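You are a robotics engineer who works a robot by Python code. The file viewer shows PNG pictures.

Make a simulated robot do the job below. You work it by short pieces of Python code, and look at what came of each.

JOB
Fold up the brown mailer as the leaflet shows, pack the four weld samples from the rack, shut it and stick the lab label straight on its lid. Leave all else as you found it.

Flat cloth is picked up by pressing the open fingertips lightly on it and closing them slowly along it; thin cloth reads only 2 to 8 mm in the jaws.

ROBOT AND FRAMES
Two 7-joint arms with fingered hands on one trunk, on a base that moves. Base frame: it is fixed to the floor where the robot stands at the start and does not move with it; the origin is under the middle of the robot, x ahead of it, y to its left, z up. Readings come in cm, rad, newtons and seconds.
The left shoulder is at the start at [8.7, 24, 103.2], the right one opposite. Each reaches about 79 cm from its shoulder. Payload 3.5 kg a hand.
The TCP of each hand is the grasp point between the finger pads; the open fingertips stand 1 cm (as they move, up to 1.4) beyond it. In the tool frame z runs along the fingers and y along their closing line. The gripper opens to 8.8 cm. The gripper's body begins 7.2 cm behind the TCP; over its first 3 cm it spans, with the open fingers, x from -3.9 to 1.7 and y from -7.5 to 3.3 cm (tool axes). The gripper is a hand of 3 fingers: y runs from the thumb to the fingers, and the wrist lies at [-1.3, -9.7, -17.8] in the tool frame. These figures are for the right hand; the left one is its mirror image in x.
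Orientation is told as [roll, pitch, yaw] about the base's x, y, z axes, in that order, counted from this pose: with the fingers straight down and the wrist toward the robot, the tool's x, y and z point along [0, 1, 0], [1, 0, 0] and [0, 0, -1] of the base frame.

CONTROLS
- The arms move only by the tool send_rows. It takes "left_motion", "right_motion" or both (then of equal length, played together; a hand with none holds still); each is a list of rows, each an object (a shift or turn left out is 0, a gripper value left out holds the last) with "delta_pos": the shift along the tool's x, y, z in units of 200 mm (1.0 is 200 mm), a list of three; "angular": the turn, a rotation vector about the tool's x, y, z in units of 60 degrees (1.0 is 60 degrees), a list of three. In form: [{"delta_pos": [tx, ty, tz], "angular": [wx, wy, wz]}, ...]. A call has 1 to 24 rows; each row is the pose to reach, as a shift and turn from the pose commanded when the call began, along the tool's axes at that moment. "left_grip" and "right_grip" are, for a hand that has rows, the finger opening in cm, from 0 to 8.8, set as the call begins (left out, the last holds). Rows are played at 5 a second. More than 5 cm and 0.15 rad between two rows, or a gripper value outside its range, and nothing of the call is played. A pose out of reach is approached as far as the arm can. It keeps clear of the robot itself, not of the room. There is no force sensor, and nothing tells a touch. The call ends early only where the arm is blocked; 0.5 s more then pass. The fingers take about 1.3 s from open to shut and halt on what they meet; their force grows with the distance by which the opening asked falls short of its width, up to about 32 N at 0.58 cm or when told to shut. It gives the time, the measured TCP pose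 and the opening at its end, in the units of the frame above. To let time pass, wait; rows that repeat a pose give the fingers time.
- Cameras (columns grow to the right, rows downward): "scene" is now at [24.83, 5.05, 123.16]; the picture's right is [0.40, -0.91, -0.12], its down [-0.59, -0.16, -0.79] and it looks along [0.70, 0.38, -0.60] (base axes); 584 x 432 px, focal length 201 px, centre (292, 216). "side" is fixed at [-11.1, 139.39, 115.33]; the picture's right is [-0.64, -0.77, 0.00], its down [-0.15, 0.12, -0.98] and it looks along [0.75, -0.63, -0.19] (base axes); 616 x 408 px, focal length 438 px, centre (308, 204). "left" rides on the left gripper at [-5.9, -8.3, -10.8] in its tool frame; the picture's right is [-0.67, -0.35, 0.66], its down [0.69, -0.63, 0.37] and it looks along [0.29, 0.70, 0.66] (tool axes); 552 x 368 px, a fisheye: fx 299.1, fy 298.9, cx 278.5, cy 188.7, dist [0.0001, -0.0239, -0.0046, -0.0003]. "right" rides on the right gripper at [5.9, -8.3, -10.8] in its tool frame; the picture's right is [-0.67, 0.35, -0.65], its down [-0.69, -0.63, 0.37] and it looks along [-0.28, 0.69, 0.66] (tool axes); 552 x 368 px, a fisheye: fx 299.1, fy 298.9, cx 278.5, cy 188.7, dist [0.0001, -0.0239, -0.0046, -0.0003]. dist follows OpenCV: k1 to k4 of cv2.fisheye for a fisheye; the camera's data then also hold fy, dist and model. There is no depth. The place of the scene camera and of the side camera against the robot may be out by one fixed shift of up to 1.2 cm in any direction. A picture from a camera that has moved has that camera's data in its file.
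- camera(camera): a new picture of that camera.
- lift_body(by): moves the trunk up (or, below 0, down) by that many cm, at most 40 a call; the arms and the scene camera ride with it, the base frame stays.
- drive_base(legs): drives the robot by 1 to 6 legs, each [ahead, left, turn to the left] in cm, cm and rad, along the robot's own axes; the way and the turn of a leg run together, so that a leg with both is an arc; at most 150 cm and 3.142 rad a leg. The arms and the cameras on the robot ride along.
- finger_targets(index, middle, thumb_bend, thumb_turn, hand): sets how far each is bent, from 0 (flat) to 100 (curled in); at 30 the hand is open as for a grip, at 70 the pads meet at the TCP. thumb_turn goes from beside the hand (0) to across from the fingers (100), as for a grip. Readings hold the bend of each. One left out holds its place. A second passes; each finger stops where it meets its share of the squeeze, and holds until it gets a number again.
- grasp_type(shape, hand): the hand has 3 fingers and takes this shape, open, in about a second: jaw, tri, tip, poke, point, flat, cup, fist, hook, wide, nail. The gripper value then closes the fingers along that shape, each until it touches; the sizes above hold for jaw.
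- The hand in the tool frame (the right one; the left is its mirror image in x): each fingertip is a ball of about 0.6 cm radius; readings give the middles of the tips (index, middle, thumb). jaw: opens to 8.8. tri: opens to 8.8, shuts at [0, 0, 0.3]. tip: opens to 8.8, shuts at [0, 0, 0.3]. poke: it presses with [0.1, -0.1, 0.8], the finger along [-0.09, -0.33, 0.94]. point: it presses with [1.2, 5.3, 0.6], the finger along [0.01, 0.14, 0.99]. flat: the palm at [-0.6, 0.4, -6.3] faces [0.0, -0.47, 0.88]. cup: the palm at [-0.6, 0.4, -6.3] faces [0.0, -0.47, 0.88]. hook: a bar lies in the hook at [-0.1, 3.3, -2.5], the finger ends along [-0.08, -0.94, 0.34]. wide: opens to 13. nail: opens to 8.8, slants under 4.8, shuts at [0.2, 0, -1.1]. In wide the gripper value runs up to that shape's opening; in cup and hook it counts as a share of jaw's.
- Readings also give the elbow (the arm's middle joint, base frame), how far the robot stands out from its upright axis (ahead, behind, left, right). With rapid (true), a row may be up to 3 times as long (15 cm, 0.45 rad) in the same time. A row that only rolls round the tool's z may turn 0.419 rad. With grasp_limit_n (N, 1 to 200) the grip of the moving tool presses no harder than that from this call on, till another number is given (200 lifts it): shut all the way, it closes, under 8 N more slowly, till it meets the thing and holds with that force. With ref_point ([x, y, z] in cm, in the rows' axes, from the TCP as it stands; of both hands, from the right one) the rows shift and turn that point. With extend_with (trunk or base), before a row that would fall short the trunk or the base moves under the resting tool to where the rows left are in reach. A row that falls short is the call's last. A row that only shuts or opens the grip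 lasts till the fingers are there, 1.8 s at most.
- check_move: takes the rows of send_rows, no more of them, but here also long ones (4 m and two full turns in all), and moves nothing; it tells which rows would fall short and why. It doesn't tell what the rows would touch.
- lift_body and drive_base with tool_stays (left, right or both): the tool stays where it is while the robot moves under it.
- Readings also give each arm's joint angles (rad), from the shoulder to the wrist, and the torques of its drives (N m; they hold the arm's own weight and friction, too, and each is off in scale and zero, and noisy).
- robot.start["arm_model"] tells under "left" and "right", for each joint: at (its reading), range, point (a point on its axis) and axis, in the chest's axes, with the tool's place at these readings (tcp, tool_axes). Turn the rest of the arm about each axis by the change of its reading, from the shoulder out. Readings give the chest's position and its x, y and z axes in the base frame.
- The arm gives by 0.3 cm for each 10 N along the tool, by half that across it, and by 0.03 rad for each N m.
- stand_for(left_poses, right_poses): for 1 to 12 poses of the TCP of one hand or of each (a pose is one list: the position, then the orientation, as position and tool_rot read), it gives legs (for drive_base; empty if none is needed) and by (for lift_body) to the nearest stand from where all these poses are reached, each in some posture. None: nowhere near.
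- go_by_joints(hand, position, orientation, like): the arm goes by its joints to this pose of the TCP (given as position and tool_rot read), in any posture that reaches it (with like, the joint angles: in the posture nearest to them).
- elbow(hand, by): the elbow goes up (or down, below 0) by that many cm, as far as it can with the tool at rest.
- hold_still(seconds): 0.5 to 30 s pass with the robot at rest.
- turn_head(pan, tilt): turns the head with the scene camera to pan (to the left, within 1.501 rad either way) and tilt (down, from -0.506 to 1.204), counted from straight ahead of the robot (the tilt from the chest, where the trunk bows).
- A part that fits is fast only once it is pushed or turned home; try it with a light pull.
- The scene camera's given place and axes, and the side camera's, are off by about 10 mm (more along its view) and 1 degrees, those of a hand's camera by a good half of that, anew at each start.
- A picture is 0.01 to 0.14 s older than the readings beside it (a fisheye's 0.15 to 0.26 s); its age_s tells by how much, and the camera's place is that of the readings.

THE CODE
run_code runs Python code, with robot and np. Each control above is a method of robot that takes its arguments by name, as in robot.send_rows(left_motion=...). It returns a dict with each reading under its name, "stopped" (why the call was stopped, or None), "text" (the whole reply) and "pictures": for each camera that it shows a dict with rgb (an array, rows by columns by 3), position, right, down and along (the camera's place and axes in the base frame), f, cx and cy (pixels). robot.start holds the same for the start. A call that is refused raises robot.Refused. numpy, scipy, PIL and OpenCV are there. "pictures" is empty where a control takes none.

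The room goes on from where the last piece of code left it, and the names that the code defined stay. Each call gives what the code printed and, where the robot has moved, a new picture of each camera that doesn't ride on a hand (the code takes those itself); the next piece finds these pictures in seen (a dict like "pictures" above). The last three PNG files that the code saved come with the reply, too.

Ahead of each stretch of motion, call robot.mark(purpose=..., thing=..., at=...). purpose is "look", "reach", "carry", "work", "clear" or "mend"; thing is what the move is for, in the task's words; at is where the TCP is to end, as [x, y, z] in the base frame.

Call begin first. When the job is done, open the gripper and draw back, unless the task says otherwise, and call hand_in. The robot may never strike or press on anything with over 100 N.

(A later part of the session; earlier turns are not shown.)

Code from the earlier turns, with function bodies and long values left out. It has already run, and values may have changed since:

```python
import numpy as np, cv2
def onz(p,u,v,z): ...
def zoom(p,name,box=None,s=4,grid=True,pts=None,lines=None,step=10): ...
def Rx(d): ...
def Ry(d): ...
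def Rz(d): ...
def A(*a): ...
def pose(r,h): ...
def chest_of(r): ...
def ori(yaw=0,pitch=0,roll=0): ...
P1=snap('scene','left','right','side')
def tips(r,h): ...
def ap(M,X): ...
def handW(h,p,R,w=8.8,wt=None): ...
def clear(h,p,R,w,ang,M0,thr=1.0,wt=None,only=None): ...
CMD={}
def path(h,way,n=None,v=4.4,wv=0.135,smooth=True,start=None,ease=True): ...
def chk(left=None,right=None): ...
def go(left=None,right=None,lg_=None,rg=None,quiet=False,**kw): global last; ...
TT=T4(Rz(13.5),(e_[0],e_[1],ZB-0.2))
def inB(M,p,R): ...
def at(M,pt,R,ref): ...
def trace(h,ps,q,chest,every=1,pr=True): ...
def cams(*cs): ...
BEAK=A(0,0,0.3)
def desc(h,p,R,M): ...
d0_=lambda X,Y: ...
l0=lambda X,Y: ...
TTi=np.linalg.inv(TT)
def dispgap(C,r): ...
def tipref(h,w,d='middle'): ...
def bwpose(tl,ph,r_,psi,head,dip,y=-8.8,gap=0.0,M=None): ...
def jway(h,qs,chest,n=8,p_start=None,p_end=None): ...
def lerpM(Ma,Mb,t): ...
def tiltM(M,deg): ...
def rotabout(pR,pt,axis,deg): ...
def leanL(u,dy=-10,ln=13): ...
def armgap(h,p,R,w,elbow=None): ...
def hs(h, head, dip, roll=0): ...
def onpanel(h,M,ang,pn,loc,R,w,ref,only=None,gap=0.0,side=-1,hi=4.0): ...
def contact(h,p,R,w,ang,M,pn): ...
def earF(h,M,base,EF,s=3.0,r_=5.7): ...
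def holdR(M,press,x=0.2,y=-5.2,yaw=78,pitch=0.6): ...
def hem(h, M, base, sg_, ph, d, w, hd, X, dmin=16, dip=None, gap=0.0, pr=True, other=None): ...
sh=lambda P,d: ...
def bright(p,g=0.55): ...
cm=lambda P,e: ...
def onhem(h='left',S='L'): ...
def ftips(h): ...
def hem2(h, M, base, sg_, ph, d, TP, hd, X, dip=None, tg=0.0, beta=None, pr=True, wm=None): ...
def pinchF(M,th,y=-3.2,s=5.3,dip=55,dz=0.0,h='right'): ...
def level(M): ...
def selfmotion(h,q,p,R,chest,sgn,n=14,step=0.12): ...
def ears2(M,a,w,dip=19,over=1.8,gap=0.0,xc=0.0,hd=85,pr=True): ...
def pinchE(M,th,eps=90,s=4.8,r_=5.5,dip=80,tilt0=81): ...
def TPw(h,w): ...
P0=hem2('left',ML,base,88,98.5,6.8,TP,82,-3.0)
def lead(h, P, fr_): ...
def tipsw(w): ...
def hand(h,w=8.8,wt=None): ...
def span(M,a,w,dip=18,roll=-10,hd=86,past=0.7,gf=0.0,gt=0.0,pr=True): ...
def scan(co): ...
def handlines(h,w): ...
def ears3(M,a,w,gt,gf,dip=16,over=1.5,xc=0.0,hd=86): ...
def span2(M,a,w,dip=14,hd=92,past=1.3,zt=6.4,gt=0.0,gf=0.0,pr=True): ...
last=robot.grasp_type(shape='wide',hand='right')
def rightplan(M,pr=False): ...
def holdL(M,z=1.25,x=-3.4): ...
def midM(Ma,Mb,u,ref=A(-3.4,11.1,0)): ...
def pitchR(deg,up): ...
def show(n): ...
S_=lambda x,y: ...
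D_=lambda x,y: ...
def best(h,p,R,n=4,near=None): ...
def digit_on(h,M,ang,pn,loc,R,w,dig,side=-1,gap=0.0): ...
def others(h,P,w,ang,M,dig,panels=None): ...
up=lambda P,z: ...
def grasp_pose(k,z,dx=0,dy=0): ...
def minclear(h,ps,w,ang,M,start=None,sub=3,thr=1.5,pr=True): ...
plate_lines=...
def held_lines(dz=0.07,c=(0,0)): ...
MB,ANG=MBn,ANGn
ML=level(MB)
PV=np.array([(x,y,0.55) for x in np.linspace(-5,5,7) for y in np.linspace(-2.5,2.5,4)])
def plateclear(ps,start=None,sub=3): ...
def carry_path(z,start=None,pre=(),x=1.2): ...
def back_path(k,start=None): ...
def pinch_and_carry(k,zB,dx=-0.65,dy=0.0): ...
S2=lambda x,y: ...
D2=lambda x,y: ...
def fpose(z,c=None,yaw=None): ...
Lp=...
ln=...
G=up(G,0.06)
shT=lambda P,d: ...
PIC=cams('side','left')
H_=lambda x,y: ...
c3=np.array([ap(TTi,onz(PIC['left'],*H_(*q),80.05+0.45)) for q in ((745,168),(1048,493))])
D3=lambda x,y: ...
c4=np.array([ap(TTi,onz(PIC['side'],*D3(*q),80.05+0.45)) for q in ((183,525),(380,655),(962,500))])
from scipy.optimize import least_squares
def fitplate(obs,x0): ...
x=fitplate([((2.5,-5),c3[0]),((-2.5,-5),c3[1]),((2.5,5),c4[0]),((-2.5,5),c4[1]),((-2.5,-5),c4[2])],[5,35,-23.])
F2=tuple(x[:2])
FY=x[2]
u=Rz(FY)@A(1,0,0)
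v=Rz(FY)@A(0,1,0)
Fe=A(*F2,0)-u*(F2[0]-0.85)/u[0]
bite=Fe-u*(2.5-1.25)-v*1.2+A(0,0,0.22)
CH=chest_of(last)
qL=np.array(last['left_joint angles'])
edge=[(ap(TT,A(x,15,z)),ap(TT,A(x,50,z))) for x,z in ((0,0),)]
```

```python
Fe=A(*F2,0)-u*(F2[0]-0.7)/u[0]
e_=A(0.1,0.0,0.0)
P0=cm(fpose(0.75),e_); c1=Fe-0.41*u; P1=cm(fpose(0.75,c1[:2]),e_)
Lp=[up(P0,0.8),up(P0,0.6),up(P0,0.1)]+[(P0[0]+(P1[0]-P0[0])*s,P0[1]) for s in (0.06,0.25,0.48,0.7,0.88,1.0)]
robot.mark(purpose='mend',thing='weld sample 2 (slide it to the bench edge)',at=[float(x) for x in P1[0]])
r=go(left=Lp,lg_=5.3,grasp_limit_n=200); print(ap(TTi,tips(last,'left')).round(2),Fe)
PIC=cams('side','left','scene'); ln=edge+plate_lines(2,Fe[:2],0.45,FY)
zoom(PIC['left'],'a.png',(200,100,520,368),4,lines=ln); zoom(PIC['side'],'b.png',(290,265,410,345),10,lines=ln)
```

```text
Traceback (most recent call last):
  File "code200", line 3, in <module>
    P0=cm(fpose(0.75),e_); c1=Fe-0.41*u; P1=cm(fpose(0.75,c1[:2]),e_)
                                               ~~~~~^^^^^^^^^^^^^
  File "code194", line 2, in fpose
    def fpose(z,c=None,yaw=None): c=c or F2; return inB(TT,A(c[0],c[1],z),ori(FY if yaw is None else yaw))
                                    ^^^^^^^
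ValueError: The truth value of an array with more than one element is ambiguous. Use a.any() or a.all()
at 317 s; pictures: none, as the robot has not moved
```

```python
P1=cm(fpose(0.75,tuple(c1[:2])),e_)
Lp=[up(P0,0.8),up(P0,0.6),up(P0,0.1)]+[(P0[0]+(P1[0]-P0[0])*s,P0[1]) for s in (0.06,0.25,0.48,0.7,0.88,1.0)]
robot.mark(purpose='mend',thing='weld sample 2 (slide it to the bench edge)',at=[float(x) for x in P1[0]])
r=go(left=Lp,lg_=5.3,grasp_limit_n=200); print(ap(TTi,tips(last,'left')).round(2),Fe)
PIC=cams('side','left','scene'); ln=edge+plate_lines(2,tuple(Fe[:2]),0.45,FY)
zoom(PIC['left'],'a.png',(200,100,520,368),4,lines=ln); zoom(PIC['side'],'b.png',(290,265,410,345),10,lines=ln)
```

```text
left t 318.8 err [0.14 0.02 0.18] [ 0.34 -0.4  -0.05] w 5.21 q [1.189, 1.749, -1.873, 2.299, 0.202, -0.469, 1.576] tips [[-0.51, 3.22, 0.27], [0.88, 3.34, 0.4], [0.01, -3.3, 0.15]]
[[ 3.15 35.68  0.68]
 [ 3.79 36.92  0.56]
 [-2.68 38.64  0.76]] [ 0.7  37.21  0.  ]
at 319 s; pictures: scene, side, a.png, b.png
```

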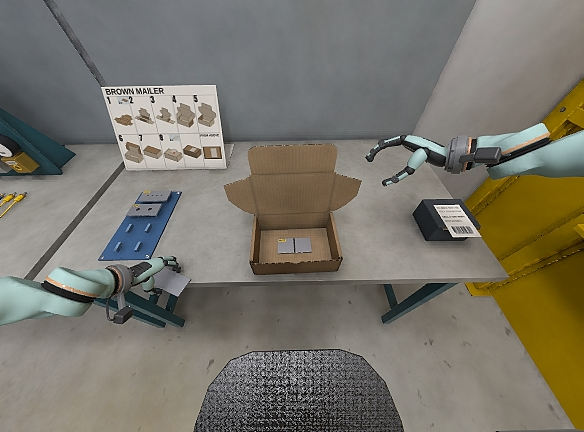

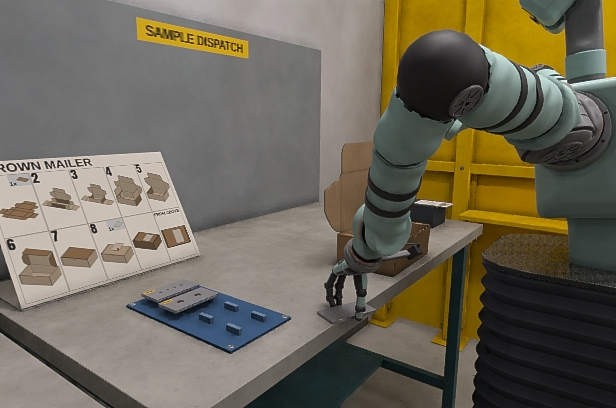

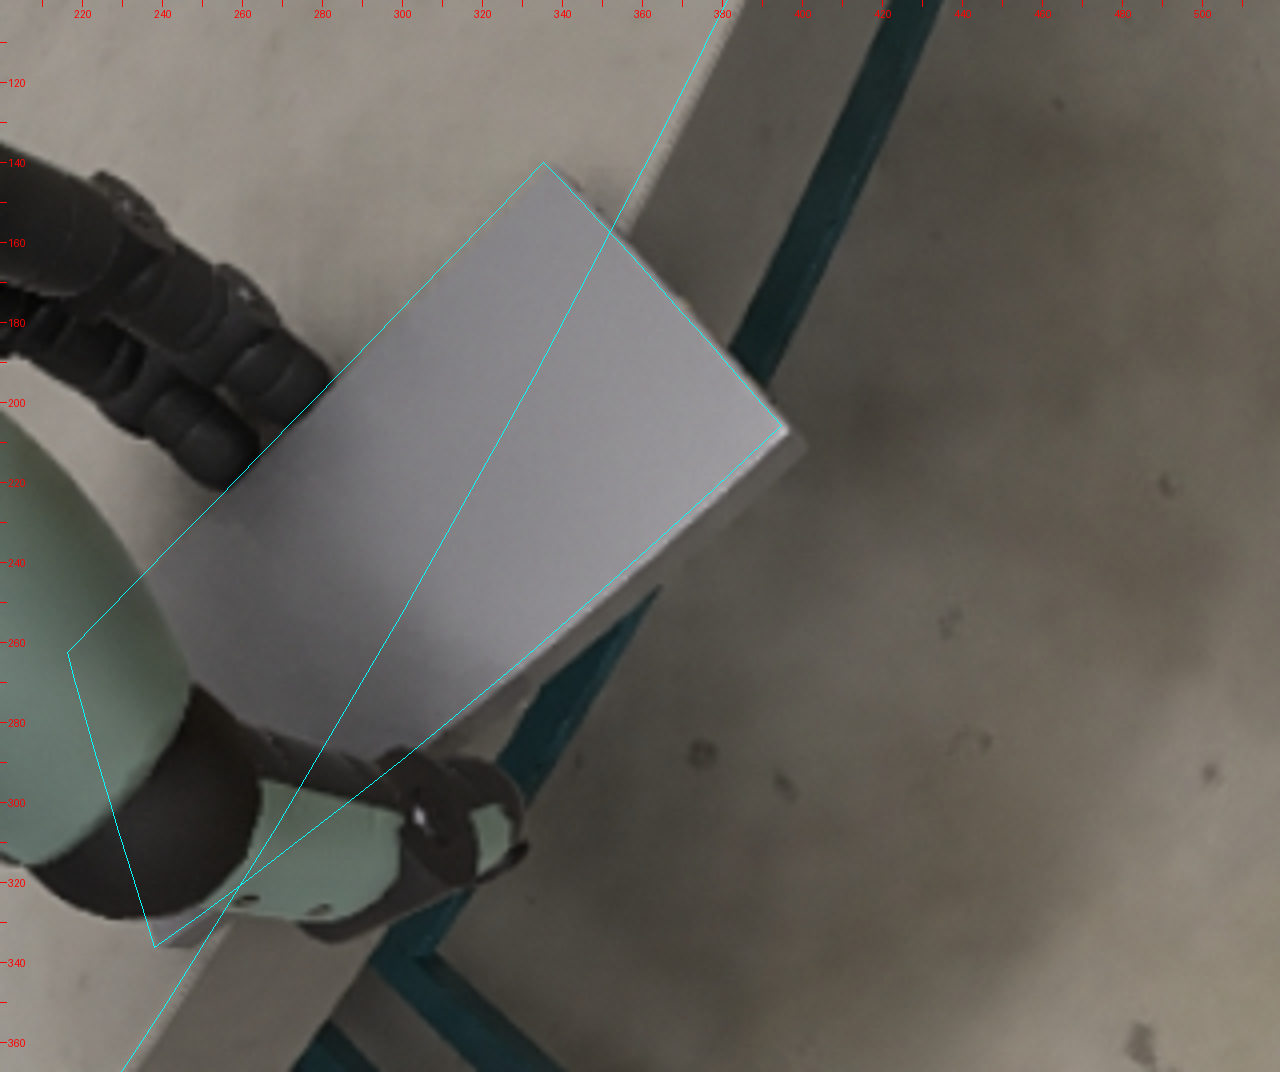

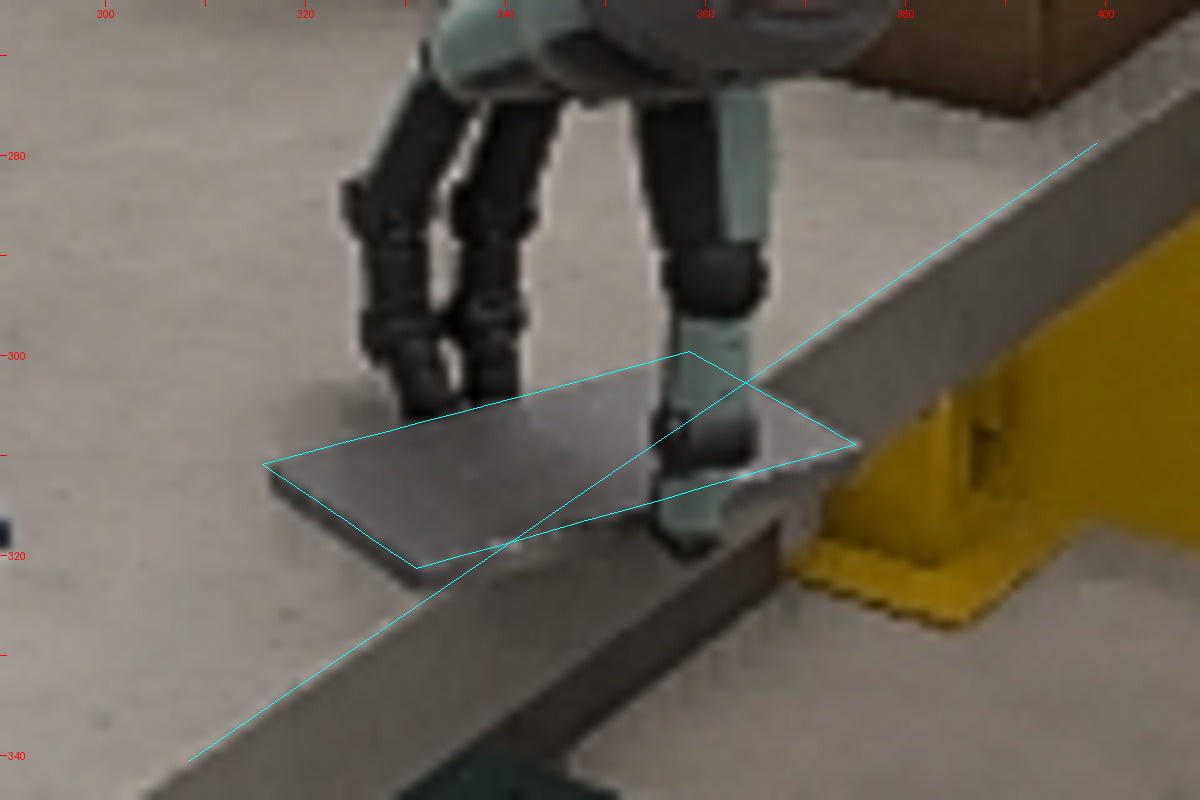

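```python
Fe=A(0.66,37.2,0)
def fp(uu,vv,z,dip): return at(TT,Fe+u*uu+v*vv+A(0,0,z),ori(FY,-(90-dip)),BEAK)
ways=[(-0.3,0,0.95,86),(-0.45,-0.15,1.0,79),(-0.6,-0.35,0.9,71),(-0.8,-0.55,0.7,63),(-1.0,-0.75,0.5,55),(-1.15,-0.95,0.35,47),(-1.25,-1.1,0.3,39),(-1.25,-1.2,0.3,31),(-1.22,-1.2,0.3,24),(-1.2,-1.2,0.3,20)]
Lp=[cm(fp(*w_),A(0.1,0,0.1)) for w_ in ways]
def plategap(P,w):
    C,r_,N=handW('left',*P,w); L=(ap(TTi,C)-Fe)@np.c_[u,v,A(0,0,1)]-A(0,0,0.225); d=np.linalg.norm(np.maximum(np.abs(L)-A(2.5,5,0.225),0),axis=1)-r_; return round(float(d.min()),2),str(N[d.argmin()])
print([plategap(P,5.3) for P in Lp]); minclear('left',Lp,5.3,ANG,MB); print(clear('left',*Lp[-1],0.3,ANG,MB,2))
c=chk(left=Lp)
if 'every row' in c['text']:
    robot.mark(purpose='mend',thing='weld sample 2 (pinch it at the overhang)',at=[float(x) for x in Lp[-1][0]])
    r=go(left=Lp); print(((ap(TTi,tips(last,'left'))-Fe)@np.c_[u,v,A(0,0,1)]).round(2),ap(TTi,last['left_elbow']))
    PIC=cams('side','left','scene'); ln=edge+plate_lines(2,tuple(Fe[:2]),0.45,FY)
    zoom(PIC['left'],'a.png',None,2.4,lines=ln,pts=tips(last,'left')); zoom(PIC['side'],'b.png',(290,255,440,365),8,lines=ln)
```

```text
[(0.13, 'middle'), (0.5, 'middle'), (0.77, 'thumb'), (1.01, 'thumb'), (1.23, 'middle'), (1.43, 'index'), (1.68, 'index'), (1.91, 'thumb'), (2.0, 'thumb'), (2.06, 'thumb')]
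left 5.3 {'table': (0.08, 'middle', 0)}
{'table': (0.42, 'middle')}
every row is in reach
left fingertips at the last pose, as now bent (base frame): [[41.6, 81.7, 83.4], [41.9, 83.1, 83.4], [39.4, 82.6, 77.3]]
left t 322.9 err [0.03 0.1  0.18] [0.1  0.26 0.05] w 5.14 q [-0.428, 0.3, 0.211, 1.744, -0.728, 1.052, 0.585] tips [[-0.51, 3.22, 0.27], [0.88, 3.34, 0.4], [0.01, -3.3, 0.15]]
[[-0.2  -1.62  3.41]
 [-0.03 -0.23  3.48]
 [-2.57 -1.1  -2.67]] [-44.04  36.64   8.75]
at 323 s; pictures: scene, side, a.png, b.png
```

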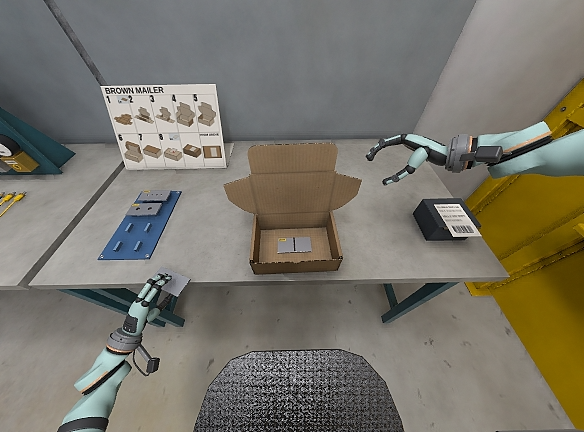

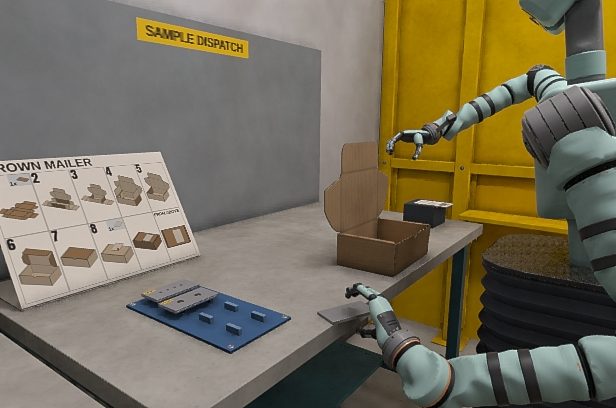

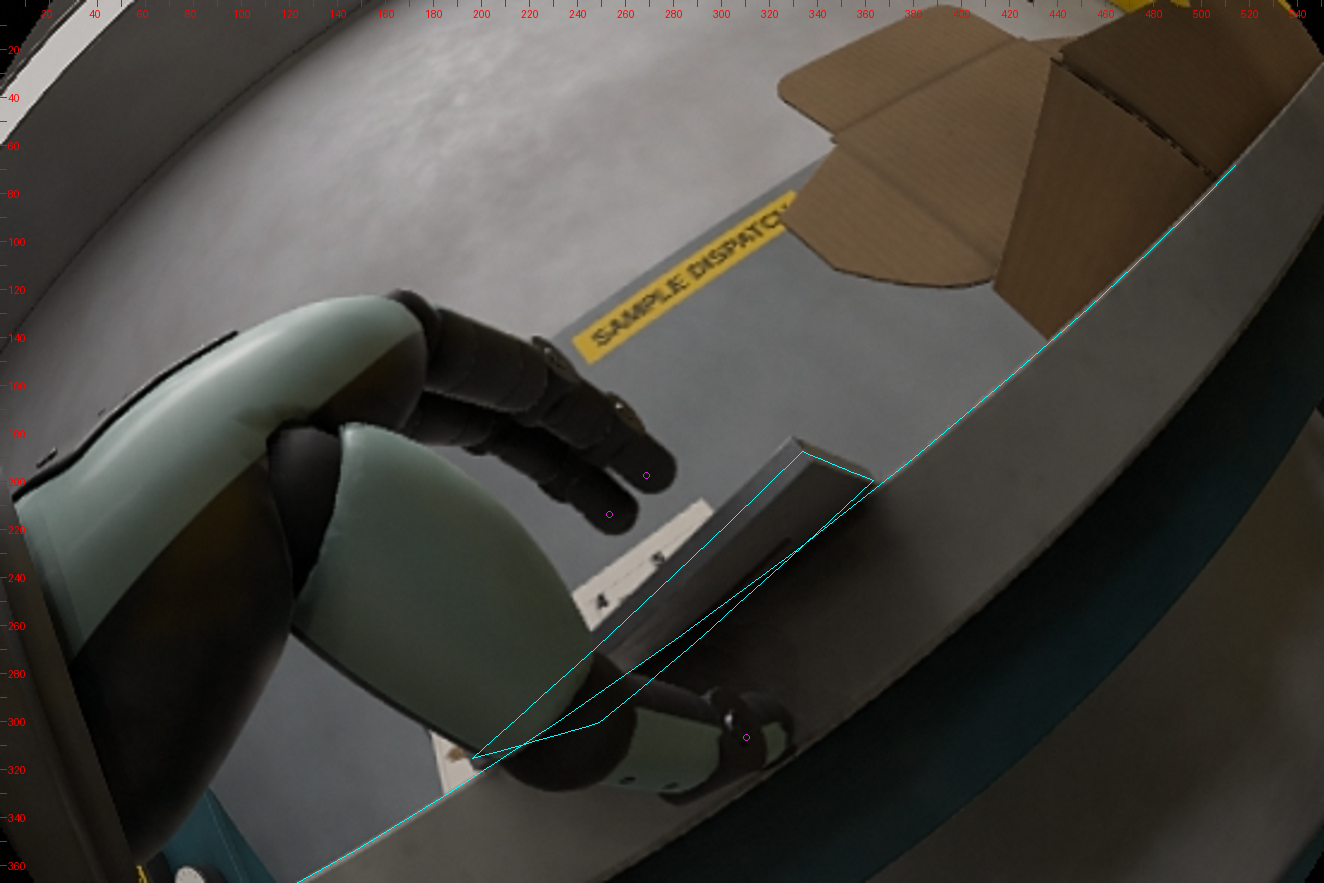

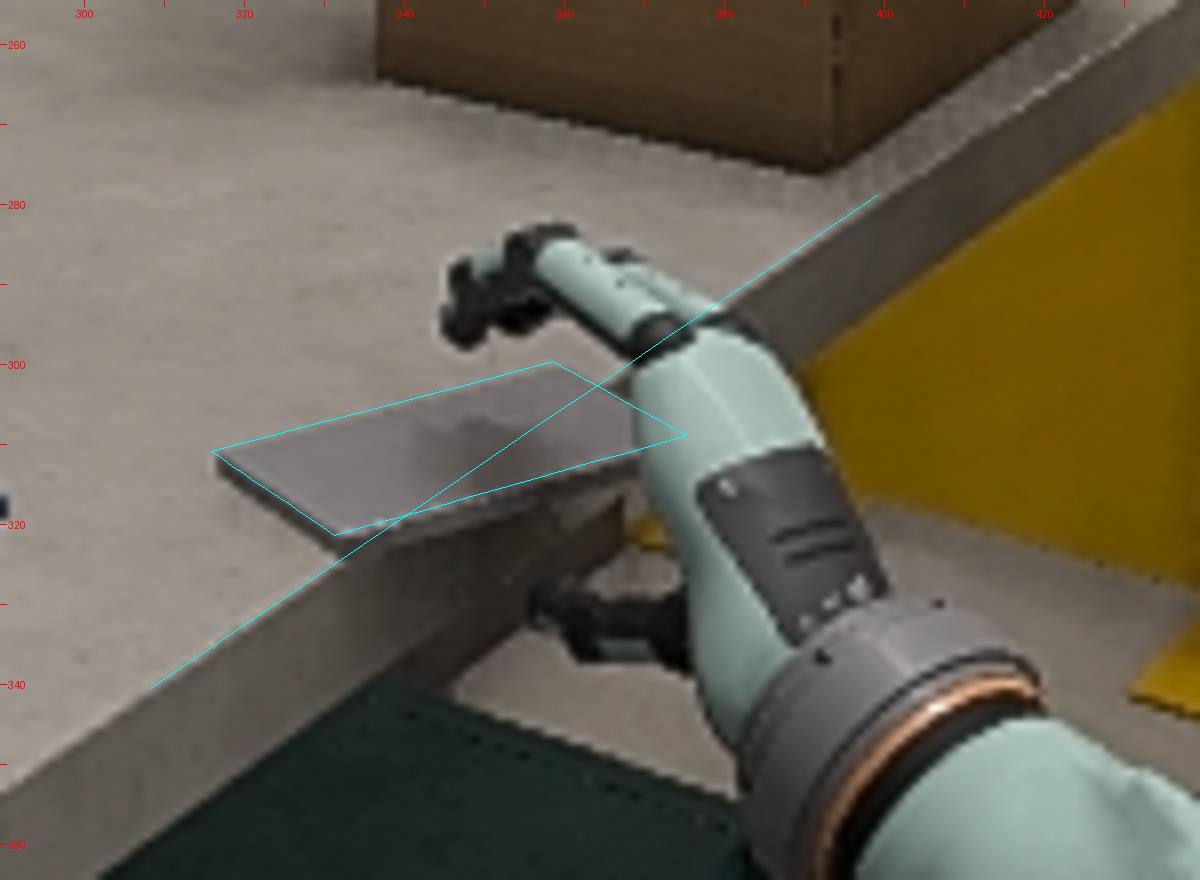

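```python
r=go(left=[CMD['left']],lg_=0.0,grasp_limit_n=25)
UV=np.c_[u,v,A(0,0,1)]
print(((ap(TTi,tips(last,'left'))-Fe)@UV).round(2),ftips('left'))
PIC=cams('side','left','scene'); print(ftips('left'))
zoom(PIC['left'],'a.png',None,2.4,lines=ln,pts=tips(last,'left')); zoom(PIC['side'],'b.png',(300,275,400,345),12,lines=ln); zoom(PIC['scene'],'c.png',(130,250,210,320),12,lines=ln)
```

```text
left t 325.6 err [0.08 0.12 0.2 ] [0.04 0.15 0.06] w 0.34 q [-0.426, 0.3, 0.211, 1.744, -0.728, 1.052, 0.585] tips [[-0.63, 0.55, 0.28], [0.85, 0.63, 0.38], [-0.04, -0.82, 0.17]]
[[-1.07 -1.71  0.92]
 [-0.95 -0.23  0.96]
 [-1.64 -1.12 -0.33]] [[-0.52  0.59  0.3 ]
 [ 1.01  0.7   0.33]
 [ 0.11 -0.71  0.24]]
[[-0.52  0.59  0.3 ]
 [ 1.01  0.7   0.33]
 [ 0.11 -0.71  0.24]]
at 326 s; pictures: scene, side, a.png, b.png, c.png
```

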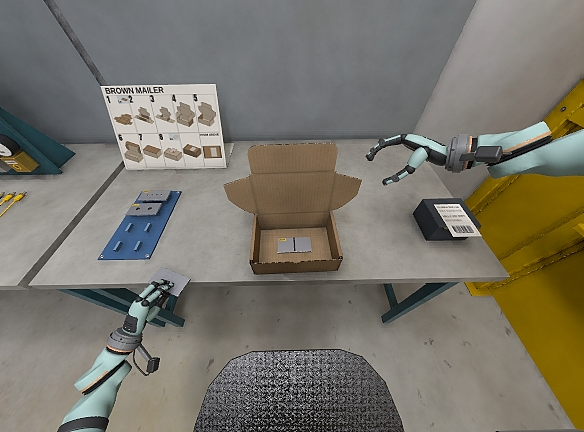

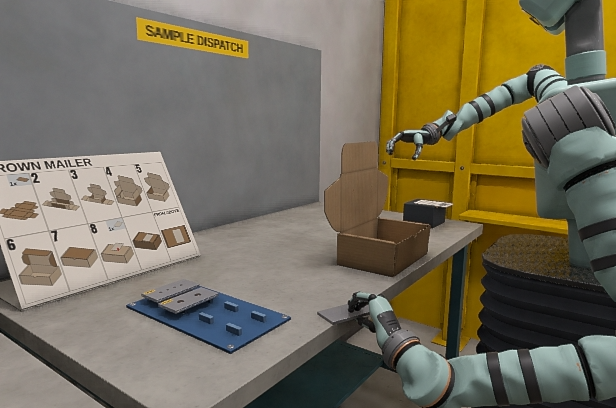

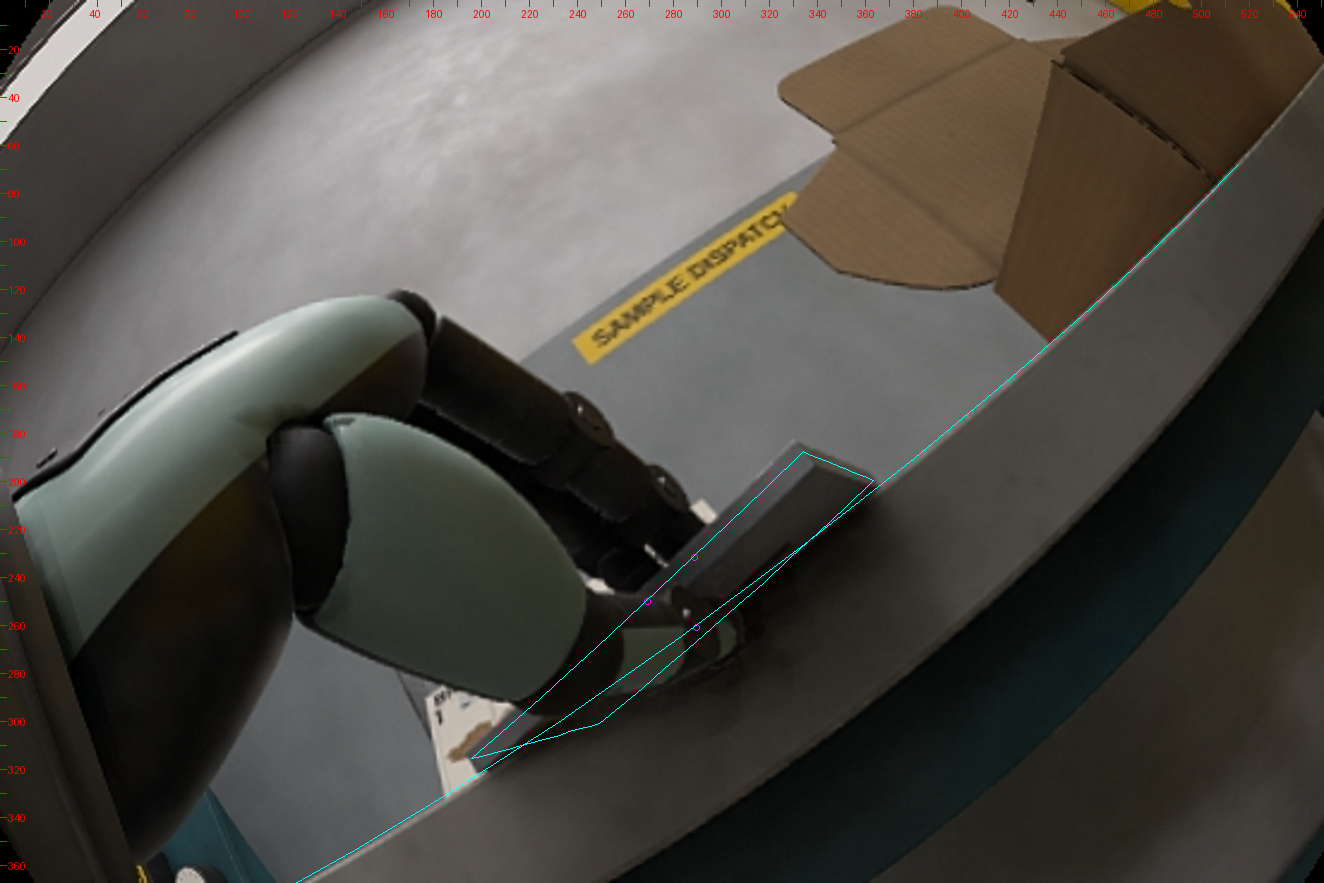

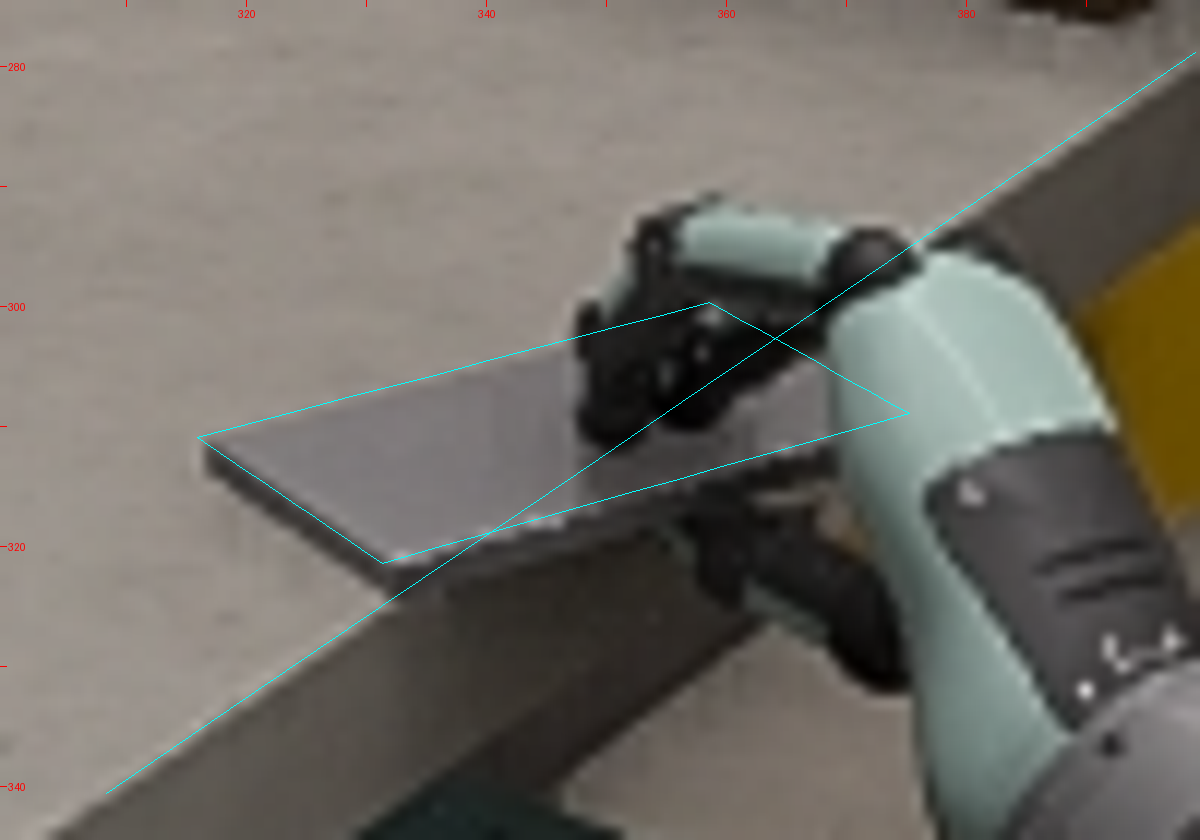

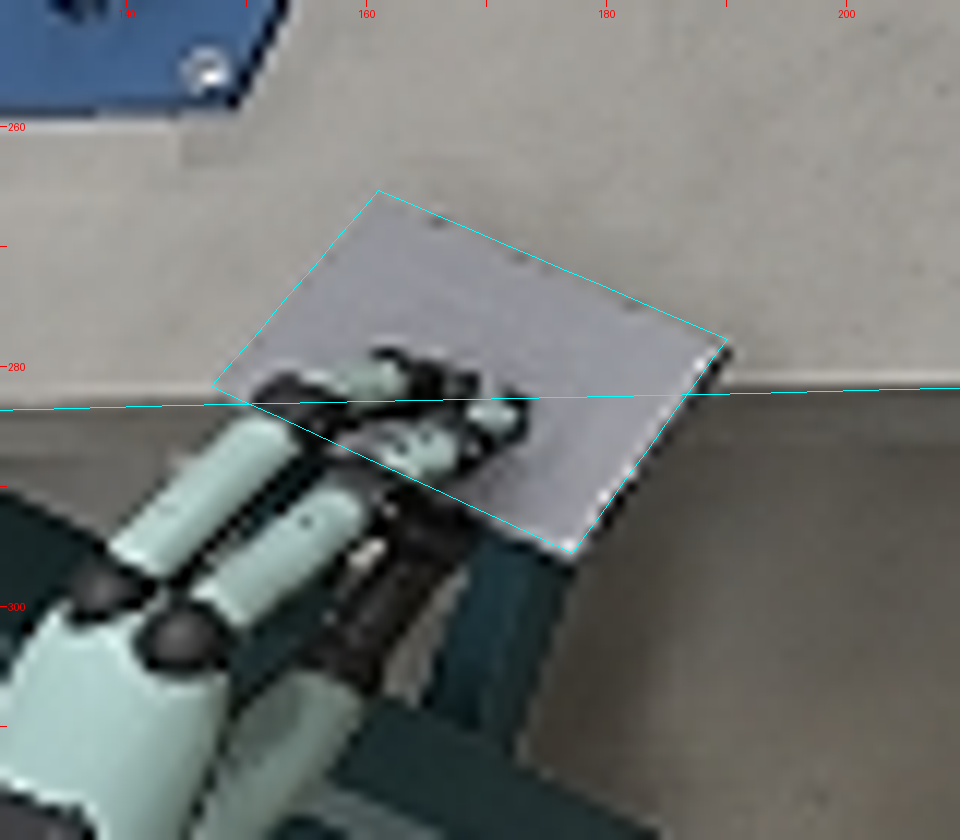

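```python
PVh=np.array([(x,0,z) for x in np.linspace(-3.85,6.15,6) for z in np.linspace(-0.9,4.15,4)])
PV_keep=PV
def boxp(x,z,dip,y=-1.15,yaw=0): return at(ML,(x,y,z),ori(yaw,-(90-dip)),BEAK)
for dip in (52,56,60):
    d=np.radians(dip); x=3.2-3.85*np.cos(d); z=0.7+3.85*np.sin(d)+0.15
    P=boxp(x,z,dip); print(dip,round(x,2),round(z,2),clear('left',*P,0.3,ANG,MB,2.5),clear('left',*P,5.6,ANG,MB,2.5))
dip=56; d=np.radians(dip); xe=3.2-3.85*np.cos(d); ze=0.7+3.85*np.sin(d)+0.15
lift=[cm(fp(-1.2+3.7*(1-np.cos(np.radians(a)))+du,-1.2,0.3+3.7*np.sin(np.radians(a))+dz,20+a*0.95),A(0.1,0,0.1)) for a,du,dz in ((5,0,0.3),(13,0,0.9),(21,0.3,1.4),(29,0.8,1.9),(37,1.5,2.5))]
way=[at(TT,(6,30,12),ori(-15,-28),BEAK),at(TT,(8,18,15.3),ori(-7,-27),BEAK),boxp(-0.3,14,62,y=4,yaw=-2),boxp(xe-0.3,9.5,60,y=-0.8),boxp(xe,ze+2,57)]
Lp=lift+path('left',way,start=lift[-1],ease=False,v=3.8)+[boxp(xe,ze+0.6,dip),boxp(xe,ze,dip)]
print(len(Lp)); minclear('left',Lp,0.3,ANG,MB,thr=2.0); PV=PVh; plateclear(Lp); PV=PV_keep
print('plate low z',[round(float(ap(TTi,p+PVh@R.T)[:,2].min()),1) for p,R in Lp])
c=chk(left=Lp); qs=trace('left',Lp,np.array(last['left_joint angles']),CH,every=2)
```

```text
52 0.83 3.88 {'front': (0.22, 'palm')} {'base': (1.15, 'thumb'), 'front': (0.22, 'palm'), 'table': (1.35, 'thumb')}
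56 1.05 4.04 {'front': (1.05, 'palm')} {'base': (1.51, 'thumb'), 'front': (1.05, 'palm'), 'table': (1.71, 'thumb')}
60 1.27 4.18 {'front': (1.22, 'ring')} {'base': (1.86, 'thumb'), 'front': (1.22, 'ring'), 'table': (2.06, 'thumb')}
19
left 0.3 {'table': (0.6, 'middle', 0), 'front': (1.05, 'palm', 18)}
plate {'bL': (2.37, 14), 'iL': (2.37, 14), 'base': (0.75, 18)}
plate low z [-0.8, -0.1, 0.5, 1.1, 1.8, 4.5, 6.9, 8.9, 10.3, 11.3, 11.8, 11.8, 11.5, 10.9, 9.3, 6.5, 2.9, 1.5, 0.9]
left hand would fall short: row 8, 9, 10, 11, 12, 13, 14, 15, 16 (row 8: joint 4 at its end (1 is at the shoulder); short by 0.8 cm and 0.017 rad; another posture of the arm reaches the last pose; with extend_with the robot looks for a place from which the rows are in reach)
left fingertips at the last pose, as now bent (base frame): [[60.3, 51.3, 84.6], [60.0, 52.7, 84.6], [59.1, 51.5, 83.9]]
    0 e 0.0 0.00 [-0.46  0.34  0.2   1.81 -0.73  0.93  0.68] m 0.70 elb [-45.  38.  10.] wr [-19.  46.  -0.]
    2 e 0.0 0.00 [-0.54  0.6   0.13  2.07 -0.76  0.44  1.11] m 0.44 elb [-46.  44.  14.] wr [-19.  45.   7.]
    4 e 0.0 0.00 [-0.52  1.16 -0.03  2.26 -0.57 -0.13  1.56] m 0.25 elb [-40.  55.  25.] wr [-15.  44.  14.]
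    6 e 0.0 0.00 [-0.21  1.48 -0.22  2.45 -0.04 -0.64  1.65] m 0.07 elb [-31.  58.  31.] wr [-12.  39.  21.]
    8 e 3.5 0.08 [ 0.26  1.28 -0.44  2.48  0.5  -1.22  1.51] m 0.03 elb [-24.  56.  25.] wr [-7. 32. 25.]
    10 e 3.1 0.08 [ 0.47  0.78 -0.55  2.48  0.61 -1.82  1.5 ] m 0.03 elb [-17.  47.  14.] wr [-7. 23. 26.]
    12 e 0.0 0.00 [ 0.53  0.36 -0.69  2.42  0.39 -2.07  1.48] m 0.09 elb [-15.  35.   8.] wr [-8. 14. 26.]
    14 e 0.0 0.00 [ 0.54  0.11 -0.81  2.18  0.1  -2.02  1.47] m 0.33 elb [-16.  27.   7.] wr [-8.  6. 24.]
    16 e 0.0 0.00 [ 0.5   0.14 -0.95  1.96 -0.18 -1.76  1.6 ] m 0.54 elb [-17.  28.   6.] wr [-7.  3. 16.]
    18 e 0.0 0.00 [ 0.45  0.14 -0.96  1.91 -0.28 -1.66  1.6 ] m 0.54 elb [-19.  28.   6.] wr [-8.  3. 14.]
at 326 s; pictures: scene, side
```

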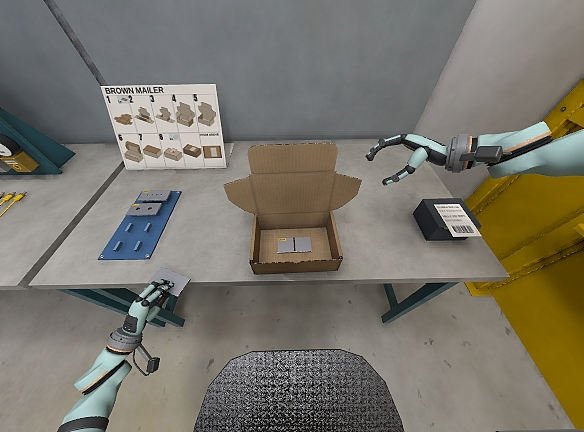

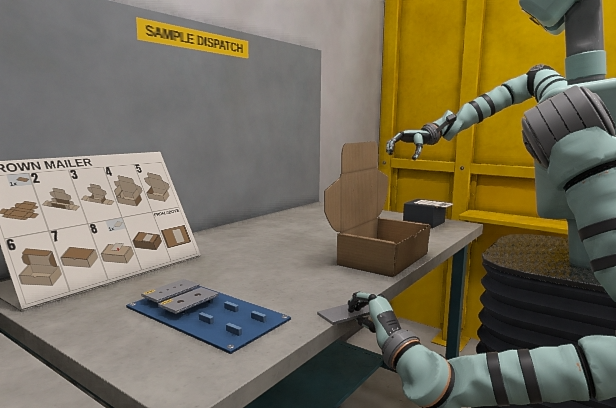

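```python
dip=57; d=np.radians(dip); xe=3.35-3.85*np.cos(d); ze=0.7+3.85*np.sin(d)+0.15
lift=[cm(fp(-1.2+3.7*(1-np.cos(np.radians(a)))+du,-1.2,0.3+3.7*np.sin(np.radians(a))+dz,20+a*0.95),A(0.1,0,0.1)) for a,du,dz in ((5,0,0.45),(13,0.1,1.0),(21,0.5,1.4),(29,1.3,1.8),(37,2.4,2.1))]
way=[at(TT,(9,32,10),ori(-14,-15),BEAK),at(TT,(10,21,14.3),ori(-7,-10),BEAK),boxp(0.6,14.0,76,y=6,yaw=-2),boxp(xe-0.1,10,66,y=-0.6),boxp(xe,ze+2,59)]
Lp=lift+path('left',way,start=lift[-1],ease=False,v=3.8)+[boxp(xe,ze+0.6,dip),boxp(xe,ze,dip)]
print(len(Lp)); minclear('left',Lp,0.3,ANG,MB,thr=2.5); PV=PVh; plateclear(Lp); PV=PV_keep
print('plate low z',[round(float(ap(TTi,p+PVh@R.T)[:,2].min()),1) for p,R in Lp])
c=chk(left=Lp); qs=trace('left',Lp,np.array(last['left_joint angles']),CH,every=2)
```

```text
20
left 0.3 {'table': (0.65, 'middle', 0), 'front': (1.13, 'ring', 19)}
plate {'sL': (2.06, 14), 'bL': (1.83, 15), 'iL': (1.83, 15), 'base': (0.75, 19)}
plate low z [-0.6, -0.0, 0.5, 1.0, 1.4, 2.9, 4.5, 6.3, 8.2, 9.6, 10.4, 10.5, 10.5, 10.4, 10.2, 8.7, 6.2, 2.9, 1.5, 0.9]
every row is in reach
left fingertips at the last pose, as now bent (base frame): [[60.5, 51.3, 84.6], [60.2, 52.8, 84.6], [59.3, 51.6, 84.0]]
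    0 e 0.0 0.00 [-0.46  0.34  0.2   1.82 -0.73  0.92  0.69] m 0.69 elb [-45.  38.  10.] wr [-19.  46.  -0.]
    2 e 0.0 0.00 [-0.54  0.6   0.13  2.07 -0.76  0.44  1.12] m 0.44 elb [-46.  44.  14.] wr [-18.  45.   7.]
    4 e 0.0 0.00 [-0.47  1.17 -0.08  2.24 -0.56 -0.15  1.56] m 0.27 elb [-39.  55.  24.] wr [-15.  43.  14.]
    6 e 0.0 0.00 [ 0.12  1.58 -0.5   2.35  0.22 -0.63  1.56] m 0.17 elb [-26.  58.  33.] wr [-8. 39. 21.]
    8 e 0.0 0.00 [ 0.62  1.45 -0.68  2.37  0.91 -1.15  1.44] m 0.14 elb [-19.  56.  31.] wr [-3. 33. 28.]
    10 e 0.0 0.00 [ 0.84  1.17 -0.75  2.41  1.1  -1.66  1.69] m 0.10 elb [-12.  52.  27.] wr [-2. 25. 30.]
    12 e 0.0 0.00 [ 1.03  0.89 -0.92  2.36  1.16 -2.06  2.04] m 0.15 elb [-6. 45. 24.] wr [-3. 17. 30.]
    14 e 0.0 0.00 [ 1.12  0.61 -1.06  2.25  1.15 -2.36  2.33] m 0.27 elb [-2. 37. 22.] wr [-4.  9. 29.]
    16 e 0.0 0.00 [ 0.92  0.34 -1.11  2.06  0.6  -2.27  2.14] m 0.46 elb [-6. 31. 15.] wr [-6.  4. 22.]
    18 e 0.0 0.00 [ 0.73  0.29 -1.16  1.93  0.08 -1.97  1.98] m 0.58 elb [-11.  31.  10.] wr [-7.  3. 15.]
    19 e 0.0 0.00 [ 0.66  0.26 -1.12  1.92 -0.01 -1.89  1.89] m 0.59 elb [-13.  31.   9.] wr [-7.  3. 14.]
at 326 s; pictures: scene, side
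```

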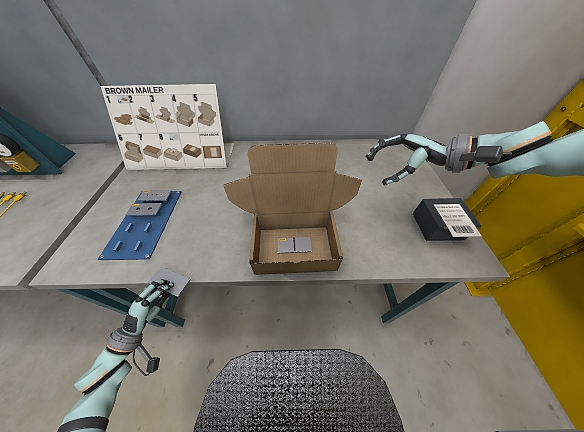

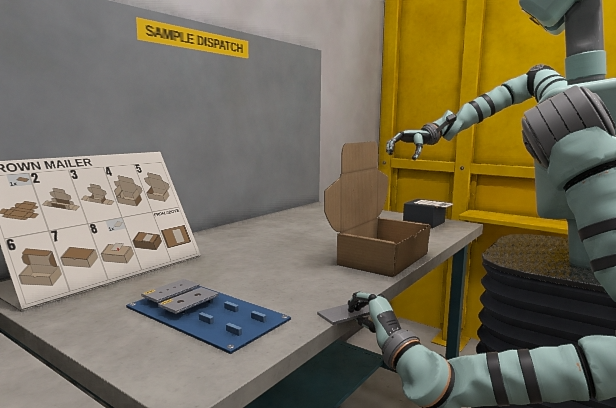

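```python
robot.mark(purpose='carry',thing='weld sample 2',at=[float(x) for x in Lp[-1][0]])
r=go(left=Lp[:7])
def hang_lines(x0=-3.85,z0=-0.9,th=0,ro=0):
    p,R=pose(last,'left'); V=np.array([(x0,0,z0-.3),(x0+10,0,z0-.3),(x0+10,0,z0+4.7),(x0,0,z0+4.7)])@(Rx(th)@Ry(ro)).T+BEAK; V=p+V@R.T; return list(zip(V,np.roll(V,-1,0)))
PIC=cams('side','left','scene'); print(ftips('left'))
zoom(PIC['left'],'a.png',None,2.4,lines=hang_lines()); zoom(PIC['side'],'b.png',(250,230,400,335),8,lines=hang_lines())
```

```text
left t 328.3 err [0.27 0.02 0.14] [-0.12  0.23  0.07] w 0.08 q [0.131, 1.606, -0.511, 2.365, 0.227, -0.646, 1.587] tips [[-0.46, 0.42, 0.28], [1.1, 0.65, 0.33], [0.07, -0.69, 0.24]]
[[-0.43  0.6   0.17]
 [ 1.17  0.7   0.2 ]
 [ 0.1  -0.6   0.12]]
at 328 s; pictures: scene, side, a.png, b.png
```

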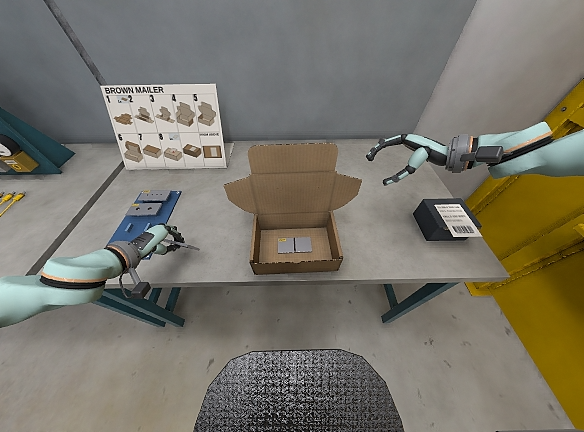

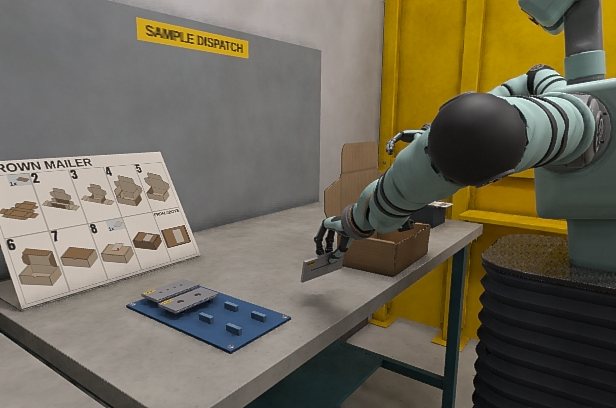

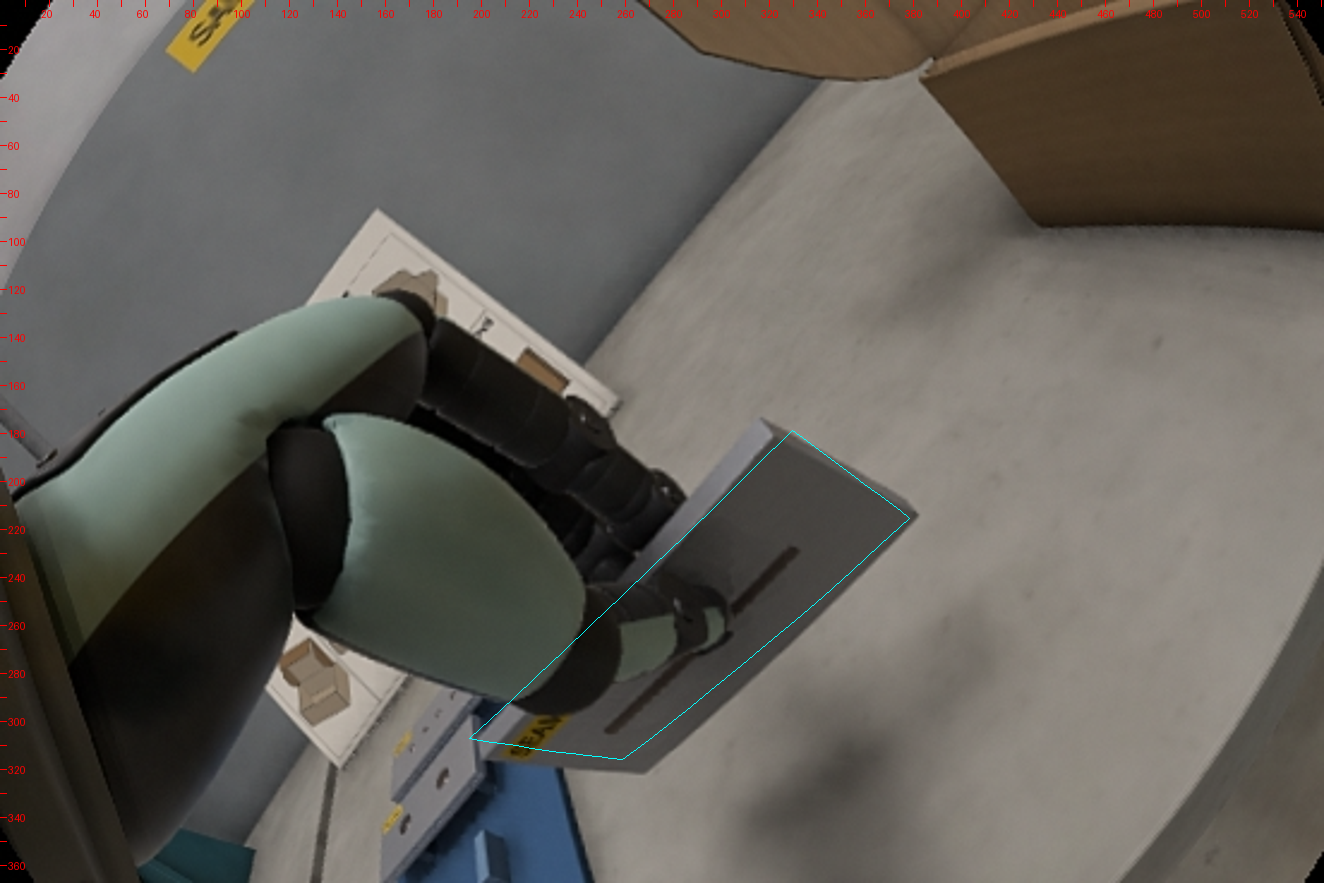

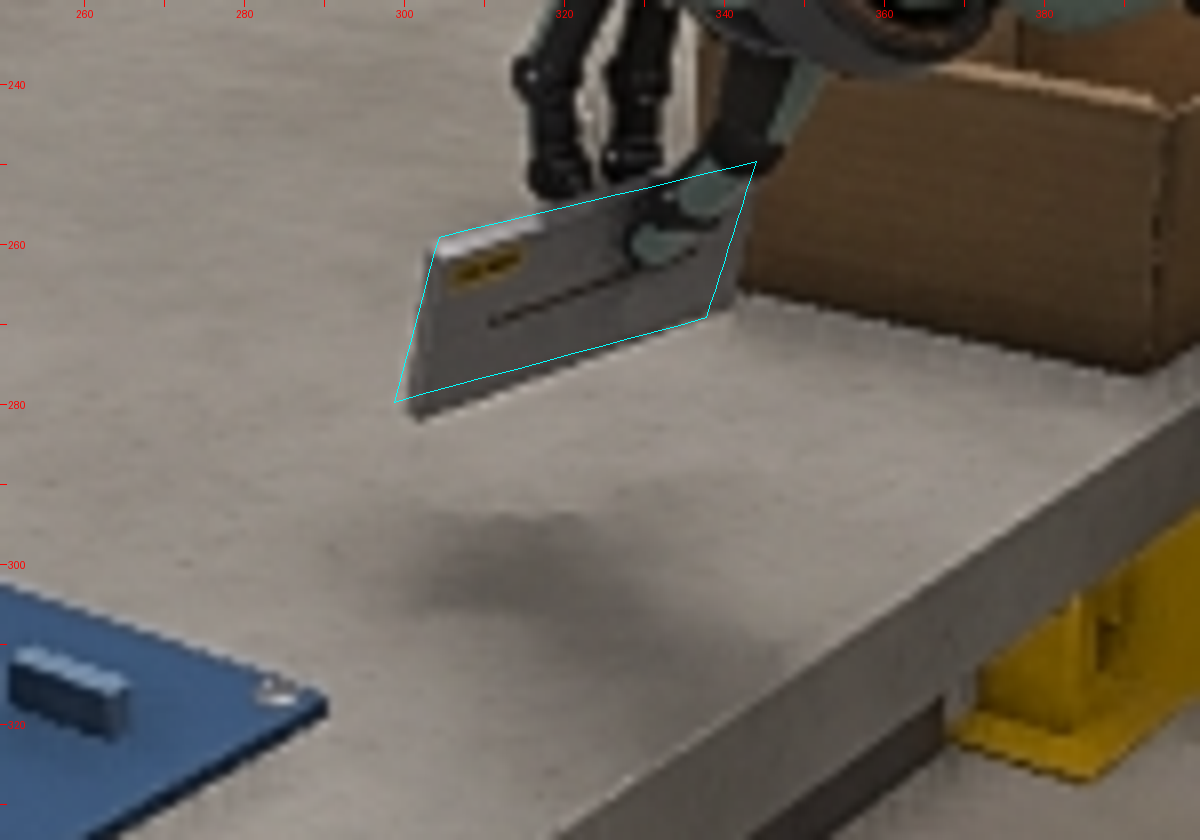

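```python
Lq=[up(P,dz) for P,dz in zip(Lp[7:],(0.1,0.3,0.5,0.6,0.6,0.6,0.6,0.6,0.5,0.3,0.1,0,-0.1))]
Lq[-1]=sh(Lq[-1],(0.1,0,0)); Lq[-2]=sh(Lq[-2],(0.2,0,0))
c=chk(left=Lq)
if 'every row' in c['text']:
    r=go(left=Lq)
    PIC=cams('side','left','scene'); print(ftips('left'))
    zoom(PIC['left'],'a.png',None,2.4,lines=hang_lines()+plate_lines(1,(1.2,0),0.7,0,ML)); zoom(PIC['scene'],'b.png',(230,190,360,310),8,lines=hang_lines())
```

```text
every row is in reach
left fingertips at the last pose, as now bent (base frame): [[60.6, 51.4, 84.5], [60.3, 53.0, 84.5], [59.5, 51.7, 83.9]]
left t 332.1 err [0.08 0.03 0.14] [ 0.22 -0.06  0.01] w 0.09 q [1.15, 0.387, -1.545, 1.936, 0.597, -2.267, 2.606] tips [[-0.52, 0.25, 0.38], [0.81, 0.69, 0.34], [0.29, -0.7, 0.27]]
[[-0.46  0.39  0.23]
 [ 0.8   0.79  0.25]
 [ 0.31 -0.61  0.06]]
at 332 s; pictures: scene, side, a.png, b.png
```

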